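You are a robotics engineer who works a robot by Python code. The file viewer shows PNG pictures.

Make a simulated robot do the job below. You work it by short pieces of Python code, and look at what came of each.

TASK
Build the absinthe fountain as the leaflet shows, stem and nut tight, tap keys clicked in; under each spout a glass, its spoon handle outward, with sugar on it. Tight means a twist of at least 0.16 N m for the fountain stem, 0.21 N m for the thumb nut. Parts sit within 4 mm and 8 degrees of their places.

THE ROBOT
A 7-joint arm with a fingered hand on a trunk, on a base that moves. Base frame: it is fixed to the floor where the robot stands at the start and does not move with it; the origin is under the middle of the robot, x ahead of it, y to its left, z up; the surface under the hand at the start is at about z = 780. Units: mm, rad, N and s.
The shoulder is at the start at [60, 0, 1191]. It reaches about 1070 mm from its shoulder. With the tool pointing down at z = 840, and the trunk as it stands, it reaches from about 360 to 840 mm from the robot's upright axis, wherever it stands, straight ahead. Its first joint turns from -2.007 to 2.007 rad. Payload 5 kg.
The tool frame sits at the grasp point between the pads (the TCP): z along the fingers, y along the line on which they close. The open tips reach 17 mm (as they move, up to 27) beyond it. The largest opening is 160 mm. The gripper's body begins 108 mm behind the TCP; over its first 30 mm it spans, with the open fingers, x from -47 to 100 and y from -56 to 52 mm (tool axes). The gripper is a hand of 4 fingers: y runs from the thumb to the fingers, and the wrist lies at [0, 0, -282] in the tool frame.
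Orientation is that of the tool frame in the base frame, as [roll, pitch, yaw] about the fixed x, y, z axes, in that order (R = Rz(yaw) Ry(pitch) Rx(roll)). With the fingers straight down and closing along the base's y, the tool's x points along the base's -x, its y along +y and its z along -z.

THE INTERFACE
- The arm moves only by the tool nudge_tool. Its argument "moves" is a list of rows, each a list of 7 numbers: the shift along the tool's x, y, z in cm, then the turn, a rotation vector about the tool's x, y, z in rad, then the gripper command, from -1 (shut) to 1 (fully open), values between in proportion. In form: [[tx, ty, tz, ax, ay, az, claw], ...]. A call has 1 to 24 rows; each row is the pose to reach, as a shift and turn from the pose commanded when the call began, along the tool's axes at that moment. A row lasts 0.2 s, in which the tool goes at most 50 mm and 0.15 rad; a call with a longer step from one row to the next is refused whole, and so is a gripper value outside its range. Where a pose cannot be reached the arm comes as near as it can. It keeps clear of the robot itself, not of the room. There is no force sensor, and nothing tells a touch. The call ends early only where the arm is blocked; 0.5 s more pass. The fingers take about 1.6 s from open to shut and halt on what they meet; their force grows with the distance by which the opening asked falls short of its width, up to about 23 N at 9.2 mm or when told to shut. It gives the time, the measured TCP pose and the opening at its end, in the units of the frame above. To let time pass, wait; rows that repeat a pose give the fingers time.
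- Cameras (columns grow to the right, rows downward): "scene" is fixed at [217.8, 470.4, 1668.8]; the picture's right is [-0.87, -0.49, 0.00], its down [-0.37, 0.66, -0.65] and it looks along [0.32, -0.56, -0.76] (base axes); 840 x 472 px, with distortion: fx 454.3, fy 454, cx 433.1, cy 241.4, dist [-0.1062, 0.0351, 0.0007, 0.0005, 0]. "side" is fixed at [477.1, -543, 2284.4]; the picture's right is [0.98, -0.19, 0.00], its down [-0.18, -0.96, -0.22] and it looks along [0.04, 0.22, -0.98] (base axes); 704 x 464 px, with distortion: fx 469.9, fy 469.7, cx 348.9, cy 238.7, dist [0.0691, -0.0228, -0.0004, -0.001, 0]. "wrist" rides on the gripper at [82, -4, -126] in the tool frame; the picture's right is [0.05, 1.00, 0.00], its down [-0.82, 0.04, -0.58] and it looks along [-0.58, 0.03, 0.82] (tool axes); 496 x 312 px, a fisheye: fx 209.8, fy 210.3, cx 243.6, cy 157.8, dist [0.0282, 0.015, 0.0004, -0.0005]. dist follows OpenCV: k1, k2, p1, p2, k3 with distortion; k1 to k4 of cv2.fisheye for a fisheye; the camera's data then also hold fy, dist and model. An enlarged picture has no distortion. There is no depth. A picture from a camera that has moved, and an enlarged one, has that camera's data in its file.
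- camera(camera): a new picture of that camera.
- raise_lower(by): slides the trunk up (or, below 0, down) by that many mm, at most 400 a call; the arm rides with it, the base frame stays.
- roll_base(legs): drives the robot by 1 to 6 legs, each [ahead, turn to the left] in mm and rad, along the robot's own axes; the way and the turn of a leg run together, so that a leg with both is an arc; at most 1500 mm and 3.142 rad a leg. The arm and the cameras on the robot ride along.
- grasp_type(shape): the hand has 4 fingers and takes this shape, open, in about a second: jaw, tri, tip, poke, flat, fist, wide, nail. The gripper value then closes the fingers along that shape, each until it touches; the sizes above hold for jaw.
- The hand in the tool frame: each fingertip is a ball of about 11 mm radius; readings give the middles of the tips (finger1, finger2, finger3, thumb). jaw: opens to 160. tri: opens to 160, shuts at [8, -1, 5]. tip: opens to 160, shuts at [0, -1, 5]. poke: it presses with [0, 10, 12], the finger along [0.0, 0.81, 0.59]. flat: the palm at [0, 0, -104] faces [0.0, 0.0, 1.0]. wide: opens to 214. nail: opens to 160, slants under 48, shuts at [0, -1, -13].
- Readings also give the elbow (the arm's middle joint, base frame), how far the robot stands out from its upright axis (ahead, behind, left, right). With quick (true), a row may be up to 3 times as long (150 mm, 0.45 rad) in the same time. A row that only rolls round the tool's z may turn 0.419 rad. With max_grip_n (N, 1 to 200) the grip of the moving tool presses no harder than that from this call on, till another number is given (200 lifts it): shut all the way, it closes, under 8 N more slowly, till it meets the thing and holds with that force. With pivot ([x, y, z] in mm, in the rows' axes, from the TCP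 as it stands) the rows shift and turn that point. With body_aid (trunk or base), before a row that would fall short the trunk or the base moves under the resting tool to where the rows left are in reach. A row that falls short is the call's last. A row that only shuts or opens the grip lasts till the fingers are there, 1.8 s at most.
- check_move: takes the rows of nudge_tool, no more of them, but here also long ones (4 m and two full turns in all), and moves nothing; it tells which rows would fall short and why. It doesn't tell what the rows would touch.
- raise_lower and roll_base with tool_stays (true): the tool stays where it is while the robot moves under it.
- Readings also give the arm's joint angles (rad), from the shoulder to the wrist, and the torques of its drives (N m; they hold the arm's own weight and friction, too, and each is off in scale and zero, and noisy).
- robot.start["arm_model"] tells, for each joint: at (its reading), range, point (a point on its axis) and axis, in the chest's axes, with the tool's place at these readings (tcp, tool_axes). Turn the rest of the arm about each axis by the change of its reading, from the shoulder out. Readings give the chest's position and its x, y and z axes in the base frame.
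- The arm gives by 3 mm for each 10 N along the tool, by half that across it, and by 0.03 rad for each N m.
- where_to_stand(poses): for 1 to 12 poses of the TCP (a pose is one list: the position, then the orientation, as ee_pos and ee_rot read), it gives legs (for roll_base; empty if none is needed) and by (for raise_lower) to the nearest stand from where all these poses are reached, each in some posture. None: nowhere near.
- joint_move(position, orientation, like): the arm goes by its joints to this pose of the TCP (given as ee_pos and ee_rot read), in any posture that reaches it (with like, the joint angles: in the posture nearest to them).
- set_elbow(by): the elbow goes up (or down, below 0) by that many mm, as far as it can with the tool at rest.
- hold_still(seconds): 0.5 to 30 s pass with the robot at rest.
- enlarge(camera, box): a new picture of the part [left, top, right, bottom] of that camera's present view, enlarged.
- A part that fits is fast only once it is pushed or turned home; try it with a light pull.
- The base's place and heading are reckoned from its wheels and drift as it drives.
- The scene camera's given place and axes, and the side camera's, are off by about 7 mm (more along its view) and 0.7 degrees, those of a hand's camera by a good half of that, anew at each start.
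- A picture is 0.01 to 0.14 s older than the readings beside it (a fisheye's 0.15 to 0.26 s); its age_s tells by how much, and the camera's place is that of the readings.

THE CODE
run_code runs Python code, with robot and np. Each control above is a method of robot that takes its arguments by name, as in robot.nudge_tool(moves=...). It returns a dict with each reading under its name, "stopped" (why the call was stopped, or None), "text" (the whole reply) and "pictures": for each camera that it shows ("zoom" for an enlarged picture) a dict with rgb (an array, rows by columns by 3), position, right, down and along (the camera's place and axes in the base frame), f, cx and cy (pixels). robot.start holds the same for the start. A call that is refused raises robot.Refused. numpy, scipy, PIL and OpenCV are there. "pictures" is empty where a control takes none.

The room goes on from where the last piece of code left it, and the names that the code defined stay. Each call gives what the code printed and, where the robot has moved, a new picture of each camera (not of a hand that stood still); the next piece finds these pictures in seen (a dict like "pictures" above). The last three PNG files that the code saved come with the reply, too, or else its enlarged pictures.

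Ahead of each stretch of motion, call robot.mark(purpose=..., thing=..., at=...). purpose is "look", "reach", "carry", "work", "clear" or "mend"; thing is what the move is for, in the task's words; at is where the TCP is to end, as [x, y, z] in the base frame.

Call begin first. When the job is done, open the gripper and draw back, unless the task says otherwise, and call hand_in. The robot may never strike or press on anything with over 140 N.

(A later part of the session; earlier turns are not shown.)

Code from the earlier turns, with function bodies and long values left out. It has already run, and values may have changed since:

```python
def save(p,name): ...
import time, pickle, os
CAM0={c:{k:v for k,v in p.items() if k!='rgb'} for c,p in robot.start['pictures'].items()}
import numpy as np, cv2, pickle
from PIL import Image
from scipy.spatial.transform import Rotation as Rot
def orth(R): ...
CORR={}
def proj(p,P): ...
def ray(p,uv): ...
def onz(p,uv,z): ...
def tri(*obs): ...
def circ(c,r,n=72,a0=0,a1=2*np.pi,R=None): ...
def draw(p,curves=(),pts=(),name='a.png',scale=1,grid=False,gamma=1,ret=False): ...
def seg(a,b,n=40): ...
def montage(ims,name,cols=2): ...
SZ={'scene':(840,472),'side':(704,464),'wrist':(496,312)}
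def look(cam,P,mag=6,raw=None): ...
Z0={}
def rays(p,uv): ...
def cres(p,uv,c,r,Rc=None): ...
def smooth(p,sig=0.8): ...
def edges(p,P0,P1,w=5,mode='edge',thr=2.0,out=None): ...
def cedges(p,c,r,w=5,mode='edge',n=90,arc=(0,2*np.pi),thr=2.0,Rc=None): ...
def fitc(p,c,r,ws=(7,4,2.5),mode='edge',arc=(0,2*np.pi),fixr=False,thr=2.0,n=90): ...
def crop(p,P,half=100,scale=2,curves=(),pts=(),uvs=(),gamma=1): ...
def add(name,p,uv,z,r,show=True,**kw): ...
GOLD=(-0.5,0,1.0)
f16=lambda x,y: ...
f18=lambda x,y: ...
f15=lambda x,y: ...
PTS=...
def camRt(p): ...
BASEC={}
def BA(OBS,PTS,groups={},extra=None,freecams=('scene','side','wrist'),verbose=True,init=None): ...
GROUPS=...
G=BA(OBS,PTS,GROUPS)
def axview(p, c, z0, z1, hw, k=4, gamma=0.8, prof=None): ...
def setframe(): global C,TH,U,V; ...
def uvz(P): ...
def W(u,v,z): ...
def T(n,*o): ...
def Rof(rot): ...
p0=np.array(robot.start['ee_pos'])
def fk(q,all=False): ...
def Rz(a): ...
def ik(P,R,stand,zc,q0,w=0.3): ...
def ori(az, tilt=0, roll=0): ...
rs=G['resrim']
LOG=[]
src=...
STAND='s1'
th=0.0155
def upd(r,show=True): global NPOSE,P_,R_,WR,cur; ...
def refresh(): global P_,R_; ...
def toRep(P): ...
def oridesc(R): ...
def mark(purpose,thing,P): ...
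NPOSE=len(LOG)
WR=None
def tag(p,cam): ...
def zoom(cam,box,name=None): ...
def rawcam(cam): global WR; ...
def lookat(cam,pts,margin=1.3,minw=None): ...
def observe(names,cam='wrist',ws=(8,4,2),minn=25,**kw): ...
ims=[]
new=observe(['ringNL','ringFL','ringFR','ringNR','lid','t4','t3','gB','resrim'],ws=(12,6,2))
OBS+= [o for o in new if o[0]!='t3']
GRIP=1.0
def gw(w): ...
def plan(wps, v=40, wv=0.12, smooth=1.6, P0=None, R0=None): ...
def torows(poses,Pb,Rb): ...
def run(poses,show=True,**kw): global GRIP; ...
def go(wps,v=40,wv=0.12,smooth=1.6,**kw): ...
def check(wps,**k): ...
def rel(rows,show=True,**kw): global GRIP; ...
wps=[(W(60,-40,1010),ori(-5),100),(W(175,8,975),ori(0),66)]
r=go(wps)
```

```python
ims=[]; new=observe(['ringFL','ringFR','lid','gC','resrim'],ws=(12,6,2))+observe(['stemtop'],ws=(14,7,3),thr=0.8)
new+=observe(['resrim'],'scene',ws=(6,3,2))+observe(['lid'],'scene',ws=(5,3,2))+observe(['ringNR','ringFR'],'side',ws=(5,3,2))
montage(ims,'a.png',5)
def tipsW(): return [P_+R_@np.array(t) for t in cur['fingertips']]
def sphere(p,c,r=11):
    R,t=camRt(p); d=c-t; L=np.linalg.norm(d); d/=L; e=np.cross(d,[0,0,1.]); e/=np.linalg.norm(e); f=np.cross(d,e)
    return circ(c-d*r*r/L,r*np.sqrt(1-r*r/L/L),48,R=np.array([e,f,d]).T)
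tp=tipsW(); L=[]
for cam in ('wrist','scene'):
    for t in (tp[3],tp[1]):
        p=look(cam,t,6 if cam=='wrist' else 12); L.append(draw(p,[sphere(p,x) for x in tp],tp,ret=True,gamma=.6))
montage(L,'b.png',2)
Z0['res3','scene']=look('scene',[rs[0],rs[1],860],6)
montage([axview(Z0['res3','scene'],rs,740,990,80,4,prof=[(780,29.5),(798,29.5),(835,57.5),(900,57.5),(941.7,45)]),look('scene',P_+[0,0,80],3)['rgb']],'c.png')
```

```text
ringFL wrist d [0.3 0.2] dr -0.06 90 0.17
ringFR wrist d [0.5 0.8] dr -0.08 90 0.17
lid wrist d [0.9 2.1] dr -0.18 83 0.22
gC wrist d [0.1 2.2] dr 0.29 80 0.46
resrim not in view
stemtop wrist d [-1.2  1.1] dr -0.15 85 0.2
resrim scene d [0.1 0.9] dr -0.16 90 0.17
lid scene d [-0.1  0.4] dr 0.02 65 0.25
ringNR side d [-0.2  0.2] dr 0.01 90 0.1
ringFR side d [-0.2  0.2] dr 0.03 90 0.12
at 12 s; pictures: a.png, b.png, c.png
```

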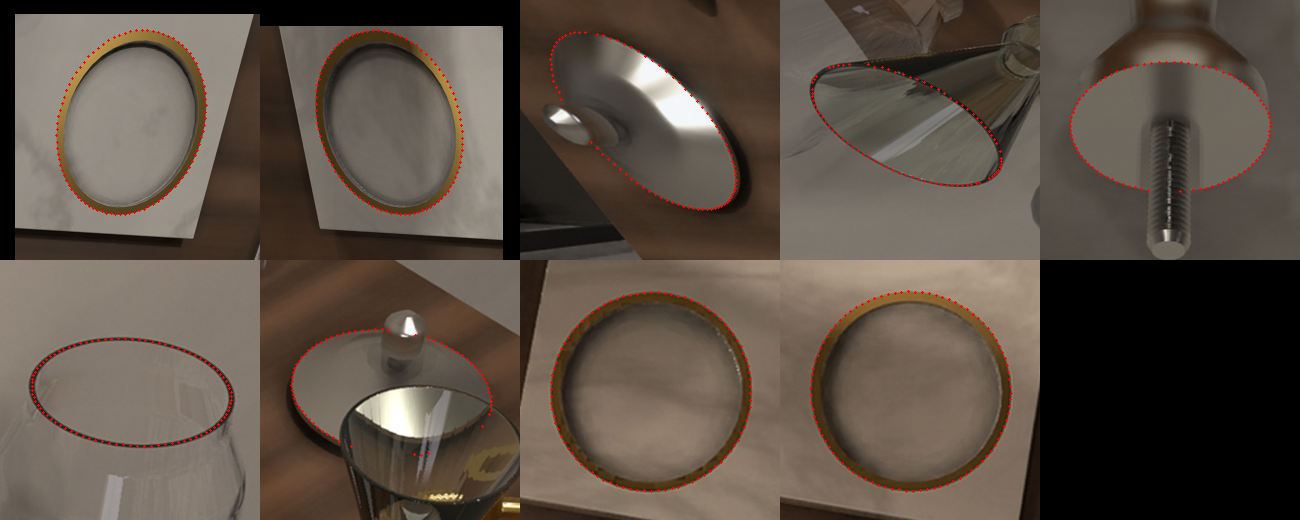

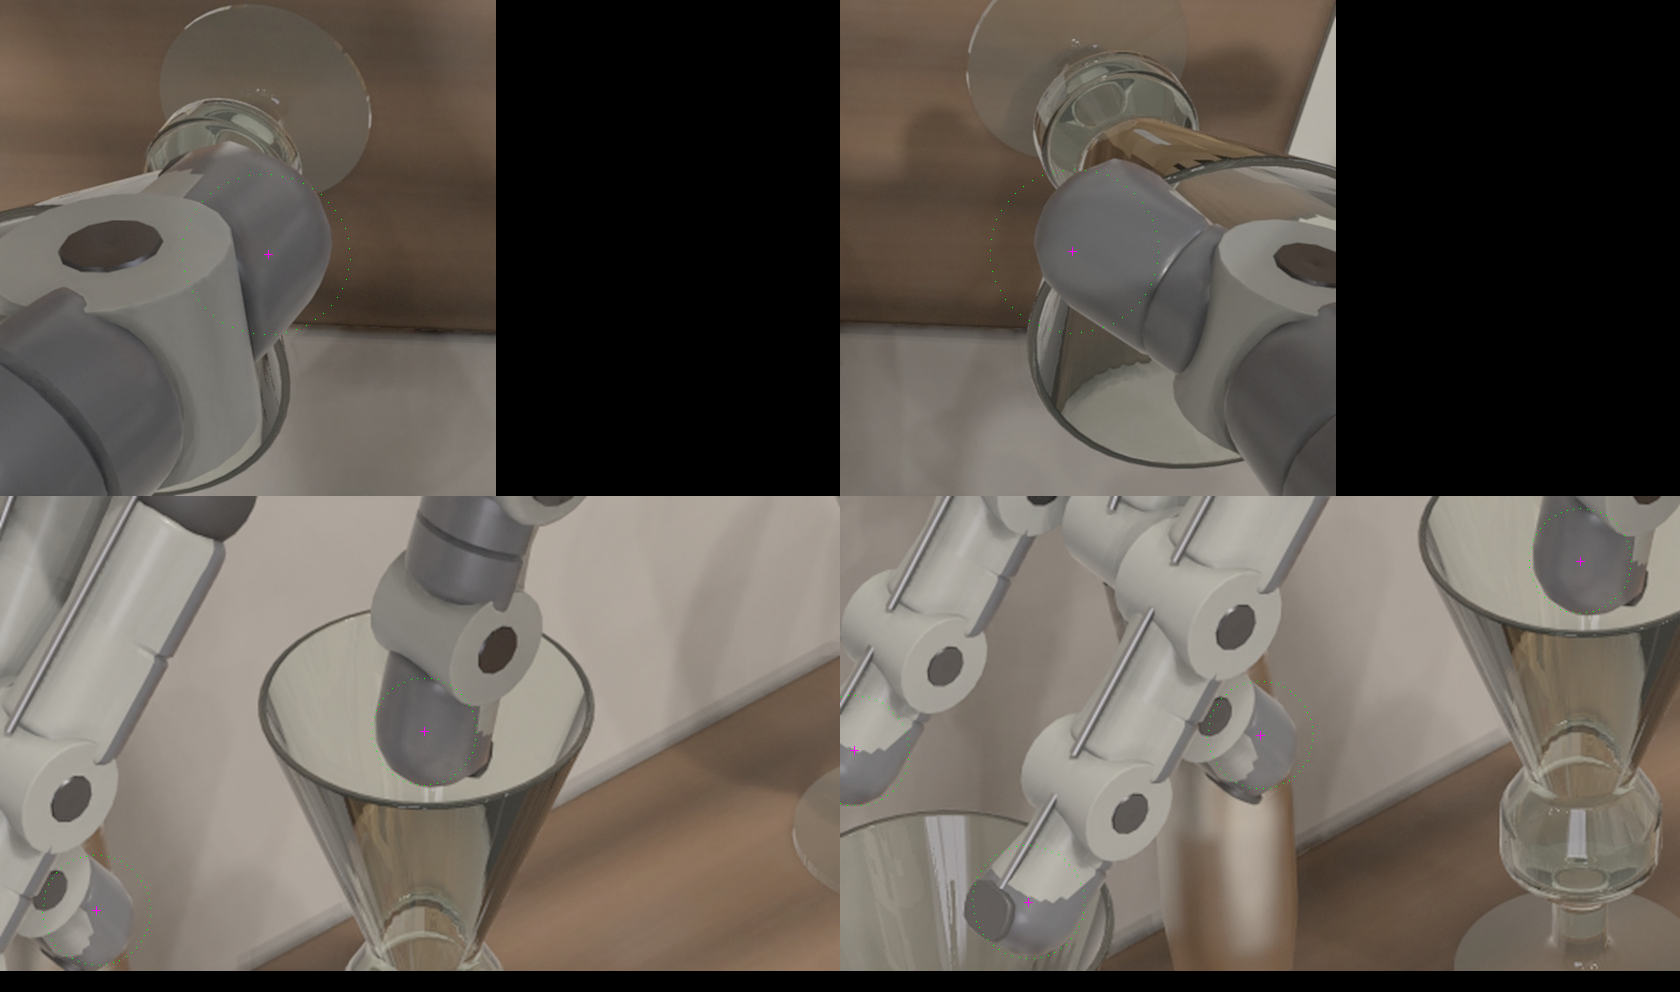

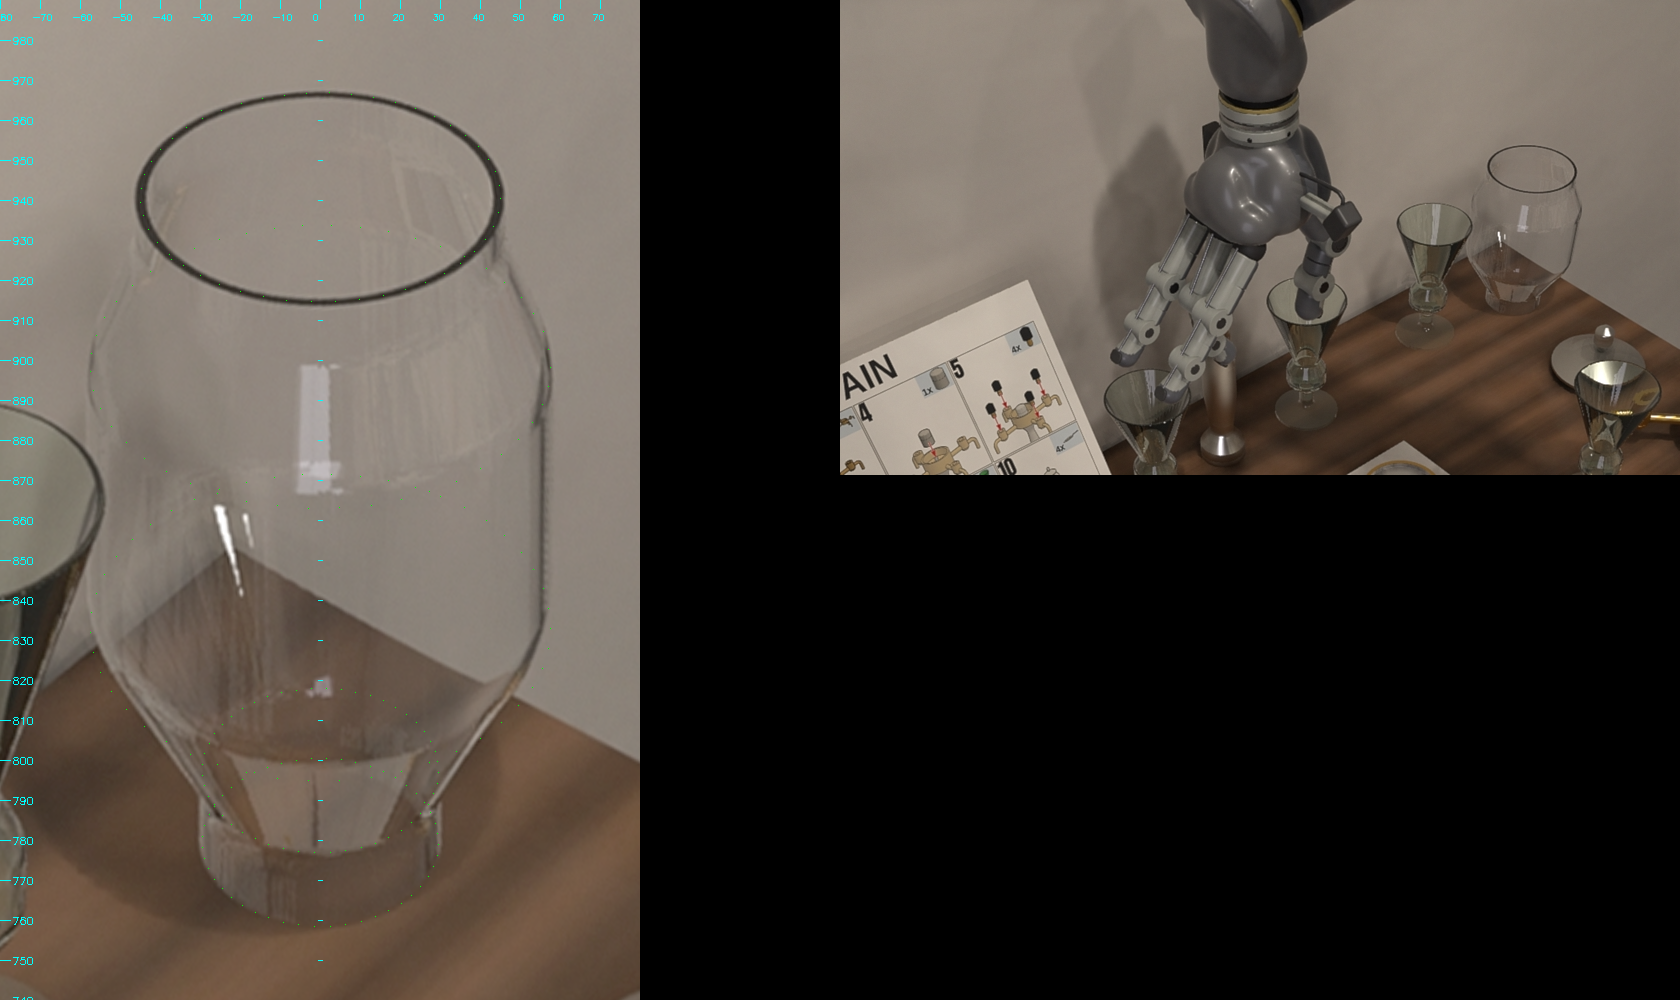

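```python
OBS+=new
t0=time.time(); G=BA(OBS,PTS,GROUPS,verbose=False); setframe(); refresh(); print(time.time()-t0,CORR,BASEC,uvz(P_),uvz(G['stemtop']))
tp=tipsW()
p=look('side',P_+[0,0,30],6)
fl=[seg(P_+R_@[0,-120,z],P_+R_@[0,120,z],60) for z in (5,-60)]
p2=lookat('wrist',[P_+R_@[0,-70,0],P_+R_@[0,70,0]])
montage([draw(p,[sphere(p,x) for x in tp]+fl,tp,ret=True,gamma=.6,scale=1.5),draw(p2,[sphere(p2,x) for x in tp],tp,ret=True,gamma=.6,scale=1.5)],'a.png')
```

```text
35.601136207580566 {'scene': array([ 1.002,  0.733,  1.86 , -0.007,  0.009,  0.005]), 'side': array([ 1.213, -1.442, -6.227, -0.004, -0.006,  0.002]), 'wrist': array([ 0.802, -0.7  ,  0.017,  0.005,  0.009,  0.002]), 'p01': array([-0.017,  0.359, -0.713, -0.   ,  0.   , -0.   ]), 'p03': array([ 0.065,  0.642, -0.746,  0.   , -0.   , -0.   ])} {'s1': array([ 1.012, -0.765,  0.016])} [174.432   8.132 976.2  ] [245.991   8.213 980.234]
at 12 s; pictures: none, as the robot has not moved
```

```python
print(os.getcwd(),[(f,round(time.time()-os.path.getmtime(f))) for f in os.listdir('.')])
montage([draw(p,[sphere(p,x) for x in tp]+fl,tp,ret=True,gamma=.6,scale=1.5),draw(p2,[sphere(p2,x) for x in tp],tp,ret=True,gamma=.6,scale=1.5)],'d.png')
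```

```text
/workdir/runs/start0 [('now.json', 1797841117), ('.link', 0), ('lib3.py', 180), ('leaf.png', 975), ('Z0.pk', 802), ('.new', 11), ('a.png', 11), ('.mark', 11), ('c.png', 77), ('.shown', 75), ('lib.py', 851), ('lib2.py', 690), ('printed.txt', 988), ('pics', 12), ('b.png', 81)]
at 12 s; pictures: none, as the robot has not moved
```

View /workdir/runs/start0/d.png

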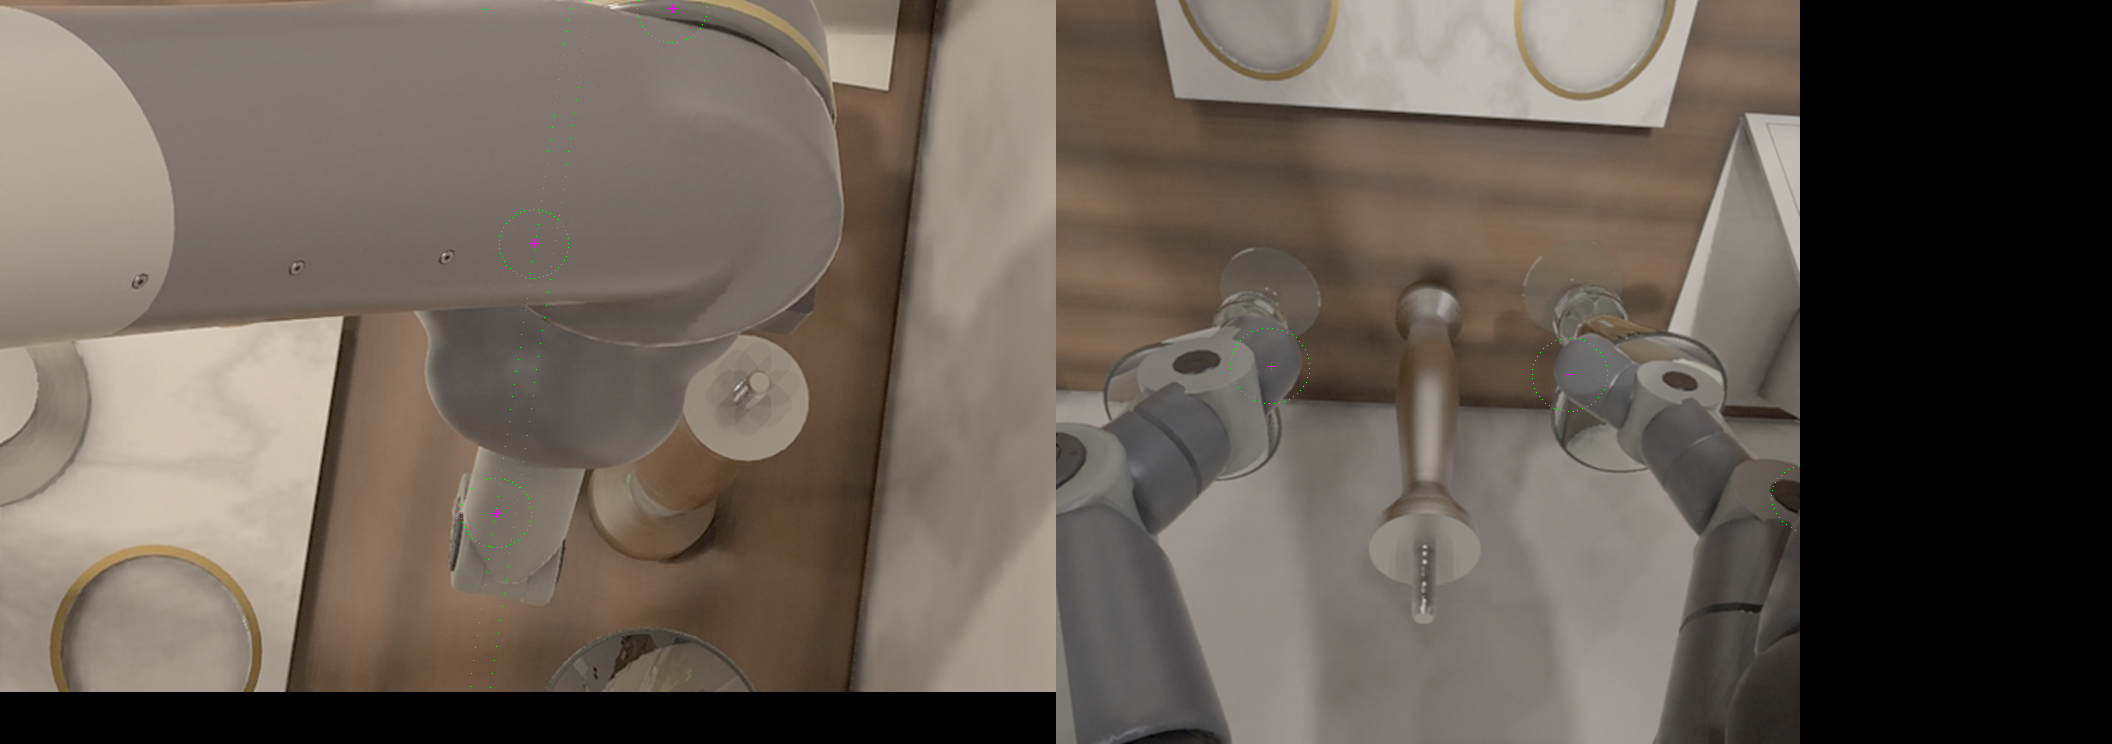

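```python
_m=montage
def montage(ims,name,cols=2):
    _m(ims,name,cols); im=Image.open(name)
    if max(im.size)>1900: s=1900/max(im.size); im.resize((int(im.size[0]*s),int(im.size[1]*s)),Image.LANCZOS).save(name)
st=G['stemtop']; tgt=np.array([st[0],st[1],935])+1.5*V
mark('reach','fountain stem',tgt)
r=go([(tgt-25*U+[0,0,4],ori(0),52),(tgt,None,52,15)],v=25); print(r['fingertips'])
ims=[]; new=observe(['stemtop'],ws=(20,8,3),thr=0.8)
tp=tipsW()
p2=lookat('wrist',[P_+R_@[0,-60,0],P_+R_@[0,60,0],P_+R_@[0,0,160]])
p=look('scene',P_,5)
montage([draw(p,[sphere(p,x) for x in tp],tp,ret=True,gamma=.7),draw(p2,[sphere(p2,x) for x in tp]+[seg(P_+R_@[0,0,-80],P_+R_@[0,0,155])],tp,ret=True,gamma=.7,scale=1.5)]+ims,'a.png')
```

```text
t 13.7 stop None uvz [247.3  10.6 933.4] ori z=[-0.002  0.001 -1.   ] ydir=90.0 yz=0.001 w 51.8 
  q [0.028, 0.935, 0.616, 1.372, -0.906, 1.194, -1.539] tau [-2.68, -28.22, 4.27, -10.45, -0.21, -0.1, -0.14]
  err [ 1.5  0.3 -1.6] [ 0.001  0.002 -0.   ] rows 6
[[30.3, 125.7, -15.0], [-0.2, 34.9, 5.9], [-30.7, 125.0, -15.0], [0.7, -37.7, 3.9]]
stemtop wrist d [1.9 1. ] dr -0.1 81 0.26
at 14 s; pictures: scene, wrist, side, a.png
```

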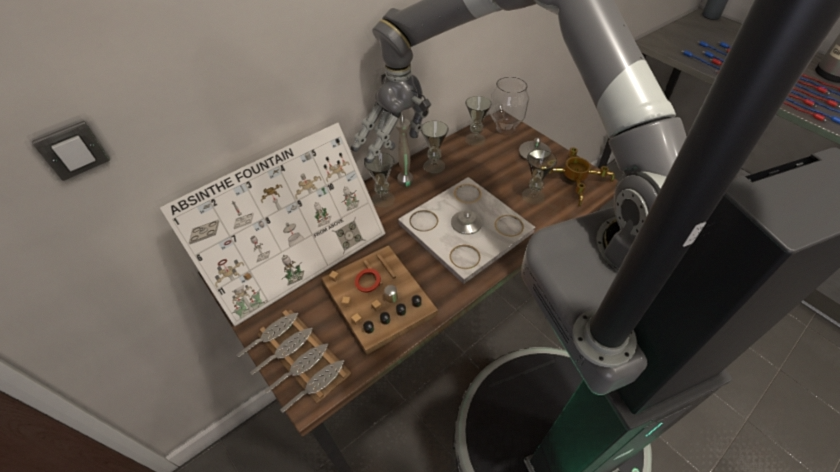

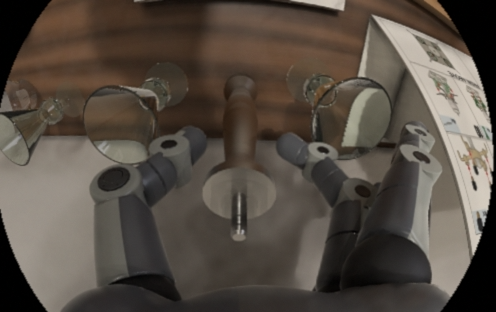

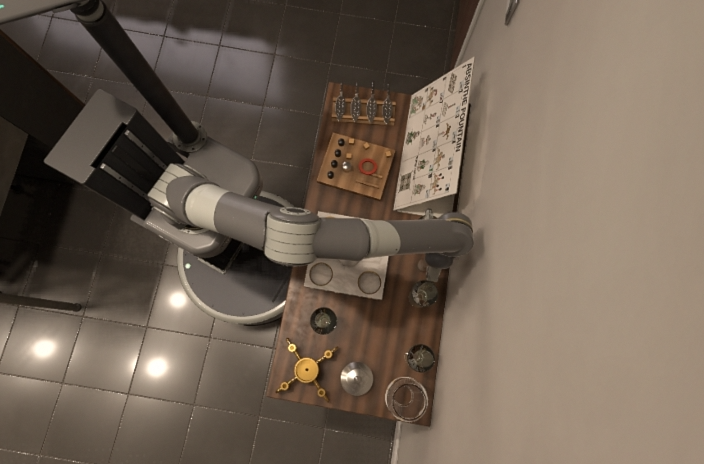

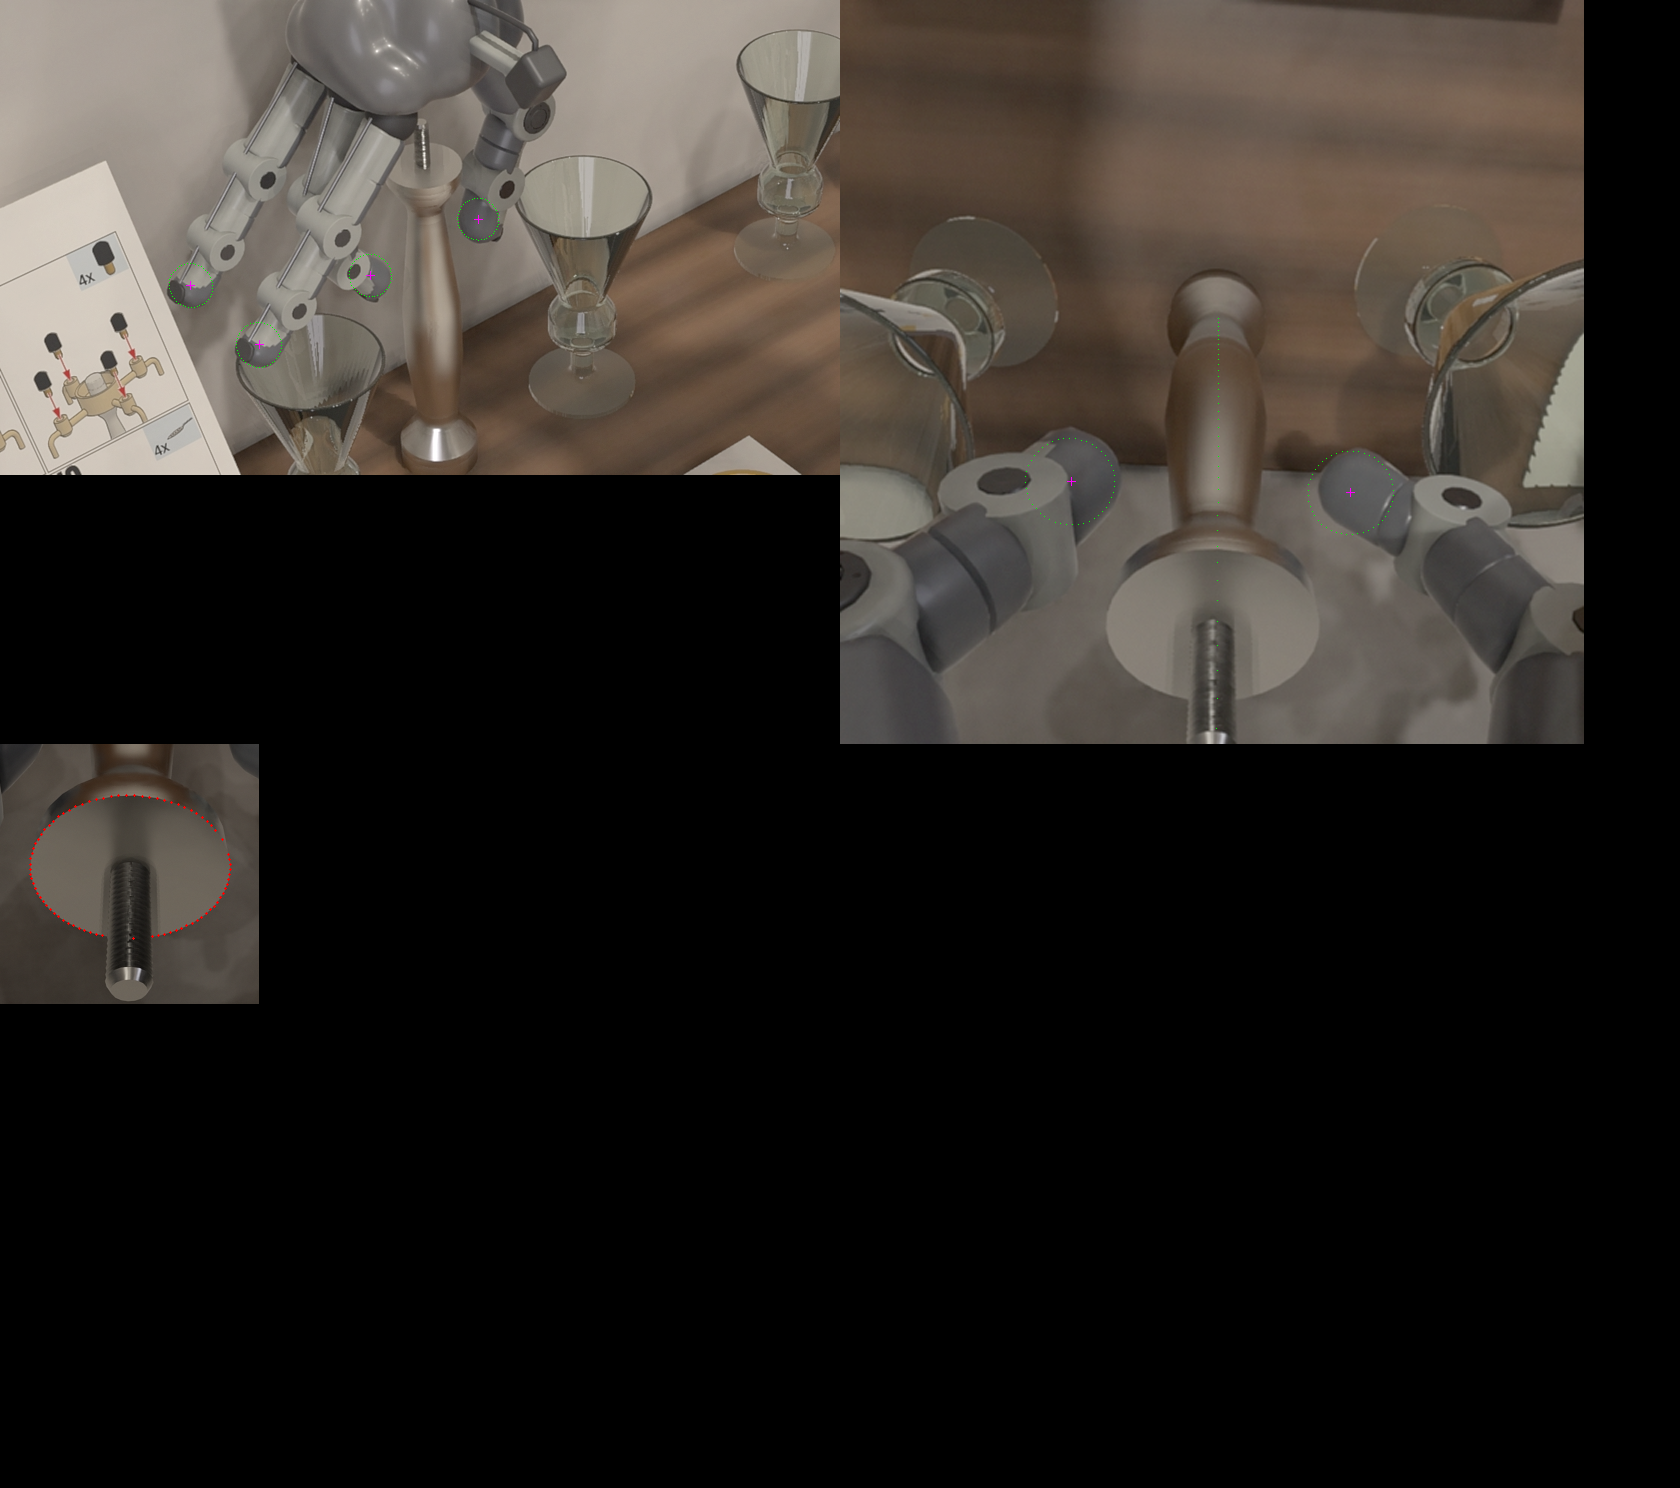

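```python
OBS+=new
# keep a smoothed estimate of the commanded pose, as the readings are noisy
CP=tgt+0.4*(P_-tgt); CR=ori(0)
def run(poses,show=True,alpha=0.25,**kw):
    global GRIP,CP,CR
    nch=int(np.ceil(len(poses)/24)); sz=int(np.ceil(len(poses)/nch))
    for i in range(0,len(poses),sz):
        ch=poses[i:i+sz]; r=robot.nudge_tool(moves=torows(ch,CP,CR),**kw); CP,CR,GRIP=ch[-1]
        if r['stopped']: print('STOPPED',r['text']); break
    upd(r,show); e=P_-CP; er=Rot.from_matrix(R_@CR.T).as_rotvec()
    if show: print('  cmd',uvz(CP).round(1),'err',(Rz(-TH)@e).round(1),(Rz(-TH)@er).round(4),'rows',len(poses),'tips',r['fingertips'][1],r['fingertips'][3])
    if r['stopped']: CP,CR=P_.copy(),R_.copy()
    else: CP=CP+alpha*e; CR=Rot.from_rotvec(alpha*er).as_matrix()@CR
    return r
def go(wps,v=40,wv=0.12,smooth=1.6,**kw): return run(plan(wps,v,wv,smooth,CP,CR),**kw)
def check(wps,**k):
    ps=plan(wps,P0=CP,R0=CR,**k); idx=np.unique(np.linspace(0,len(ps)-1,min(len(ps),24)).round().astype(int))
    r=robot.check_move(moves=torows([ps[i] for i in idx],CP,CR)); print(r['text'])
def grip(w,n=1,**kw): return run([(CP,CR,gw(w))]*n,alpha=0,**kw)
r=grip(0)
ims=[]; new=observe(['stemtop'],ws=(20,8,3),thr=0.8); print((new[0][1]['c']-P_)@R_)
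```

```text
t 16.6 stop None uvz [247.6  10.7 933.6] ori z=[ 0.     0.001 -1.   ] ydir=90.0 yz=0.001 w 21.4 
  q [0.03, 0.935, 0.616, 1.372, -0.906, 1.192, -1.539] tau [-1.6, -30.08, 5.13, -11.28, -0.14, -0.23, -0.07]
  cmd [246.5  10.1 934.4] err [ 1.1  0.7 -0.8] [ 0.001 -0.    -0.   ] rows 1 tips [0.7, 17.2, 5.3] [0.5, -24.0, 2.5]
stemtop wrist d [1.6 0.9] dr 0.33 82 0.35
[  0.499  -1.103 -46.634]
at 17 s; pictures: scene, wrist, side, 120_zoom.png
```

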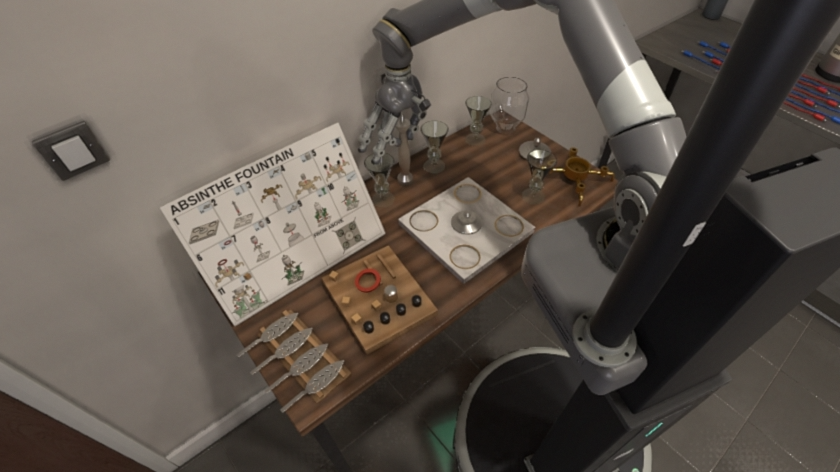

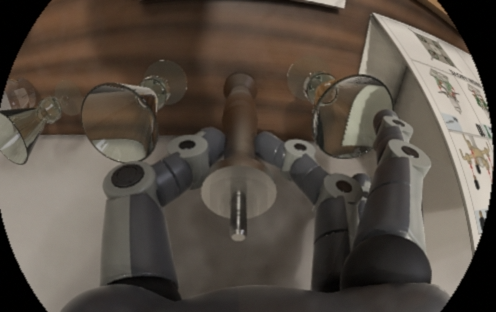

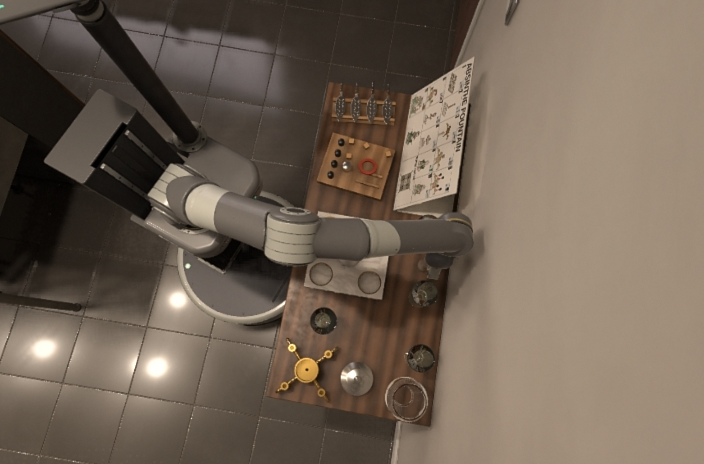

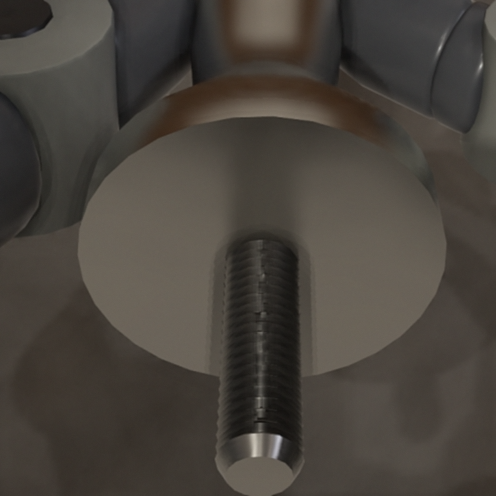

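```python
STEM=[(0,22),(15,22),(194,20),(200,20),(226,3)]
def axR(a):
    a=np.array(a,float); a/=np.linalg.norm(a); v=np.cross([0,0,1.],a); s=np.linalg.norm(v)
    return Rot.from_rotvec(v/s*np.arctan2(s,a[2])).as_matrix() if s>1e-9 else np.eye(3)
def body(prof,b,a=(0,0,1),n=60):
    Rc=axR(a); return [circ(np.array(b)+Rc[:,2]*z,r,n,R=Rc) for z,r in prof]
b0=np.array([st[0],st[1],st[2]-200])
p=look('scene',b0+[0,0,110],5); pw=lookat('wrist',[b0,b0+[0,0,230]]); pd=look('side',b0,8)
montage([draw(p,body(STEM,b0),ret=True,gamma=.7),draw(pw,body(STEM,b0),ret=True,gamma=.6),crop(p,b0+[0,0,20],75,3,body(STEM,b0),gamma=.7),draw(pd,body(STEM,b0),ret=True,gamma=.6)],'a.png')
```

```text
at 17 s; pictures: a.png
```

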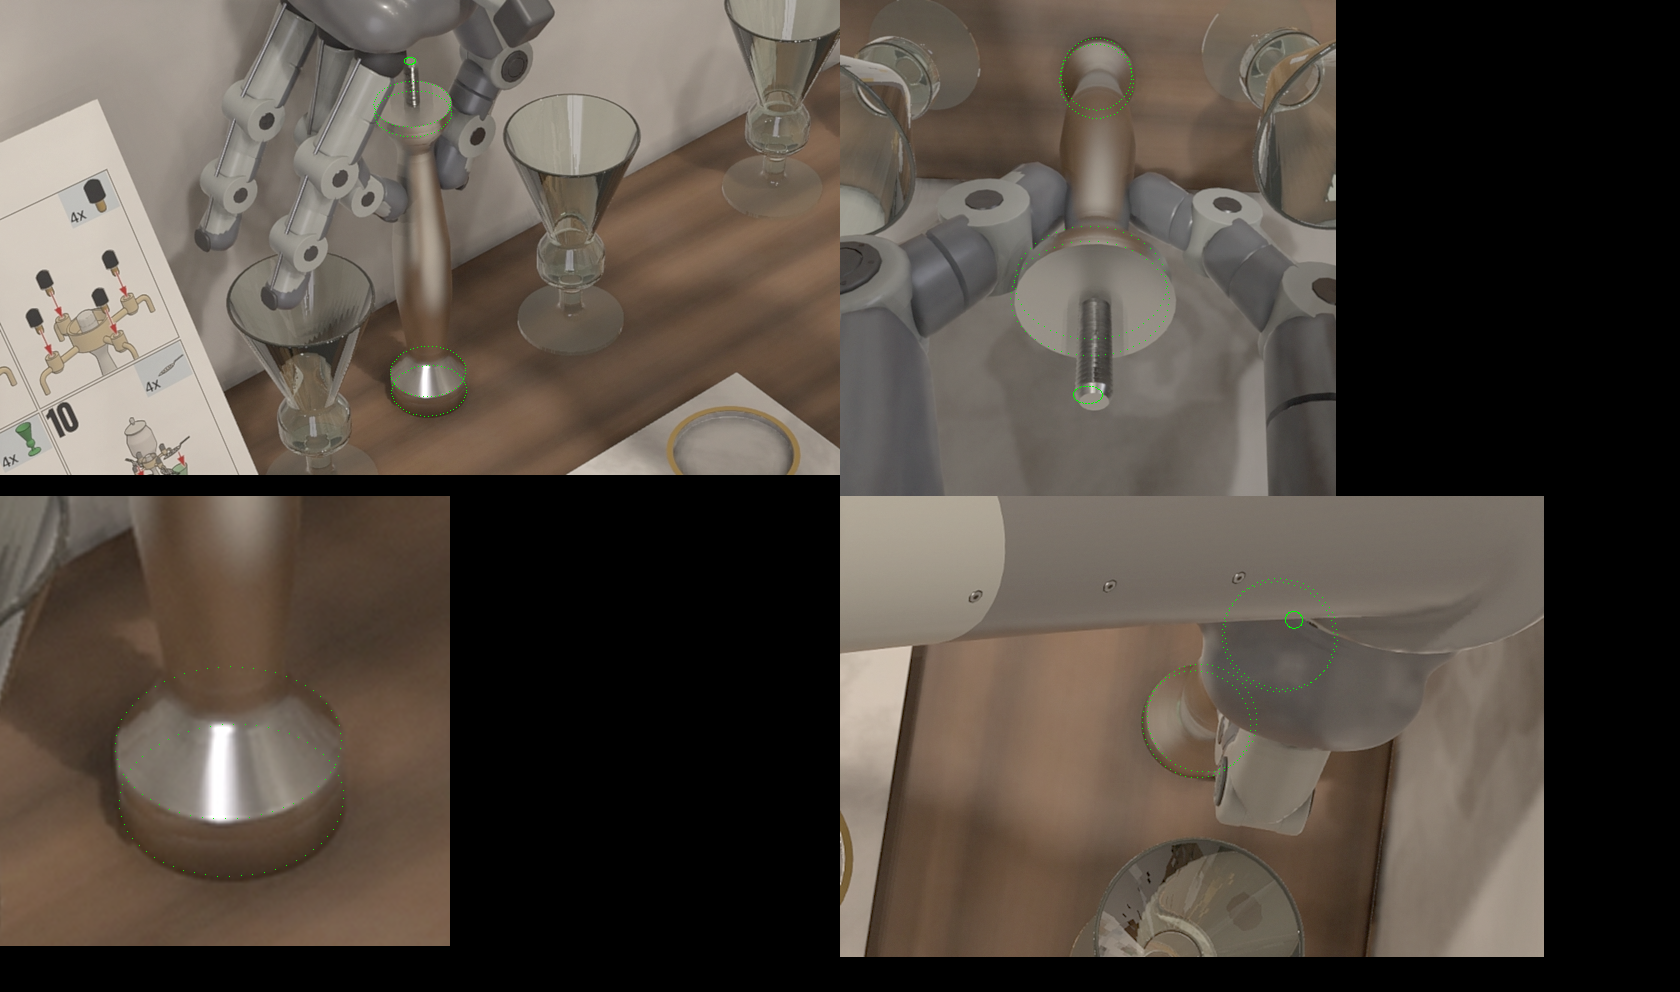

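```python
B=G['boss'][:3].copy()
tgt=np.array([B[0],B[1],1008.])
mark('carry','fountain stem',tgt)
r=go([(CP+[0,0,25]-3*U,None,0,15),(W(190,8,1005),None,0,30),(W(70,3,1020),ori(0,0,-45),0,30),(tgt,ori(0,0,-68),0,22)],wv=0.13)
ims=[]; new=observe(['ringNL','ringFL','ringFR','ringNR','gA','gB'],ws=(12,6,2)); montage(ims,'b.png',6)
b0=P_+R_@[0.3,-1,154]
p=look('scene',b0+[0,0,90],4); pw=lookat('wrist',[b0-[0,0,60],b0+[0,0,230]]); pd=look('side',b0,8); p3=look('scene',b0,9)
montage([draw(p,body(STEM,b0),ret=True,gamma=.7),draw(pw,body(STEM,b0),ret=True,gamma=.6),draw(p3,body(STEM,b0),ret=True,gamma=.7),draw(pd,body(STEM,b0),ret=True,gamma=.6)],'a.png')
```

```text
t 20.8 stop None uvz [   1.3   -1.2 1008.5] ori z=[ 0.     0.005 -1.   ] ydir=157.8 yz=0.002 w 21.0 
  q [0.689, 0.433, 1.148, 2.22, -0.801, 0.948, -2.527] tau [-2.08, -11.47, 2.92, -11.52, -0.23, -0.11, -0.02]
  cmd [   0.1   -0.1 1008. ] err [ 1.3 -1.2  0.5] [ 0.005 -0.    -0.003] rows 15 tips [0.7, 17.2, 5.3] [0.5, -23.1, 2.7]
ringNL wrist d [ 0.4 -3. ] dr -0.17 90 0.13
ringFL wrist d [-0.5 -3. ] dr -0.26 30 0.13
ringFR wrist d [-0.3 -2. ] dr -0.19 90 0.12
ringNR wrist d [ 0.4 -1.7] dr 0.21 46 0.37
gA fail 11
gB wrist d [-1.6 -1.5] dr -0.17 60 0.29
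at 21 s; pictures: scene, wrist, side, b.png, a.png
```

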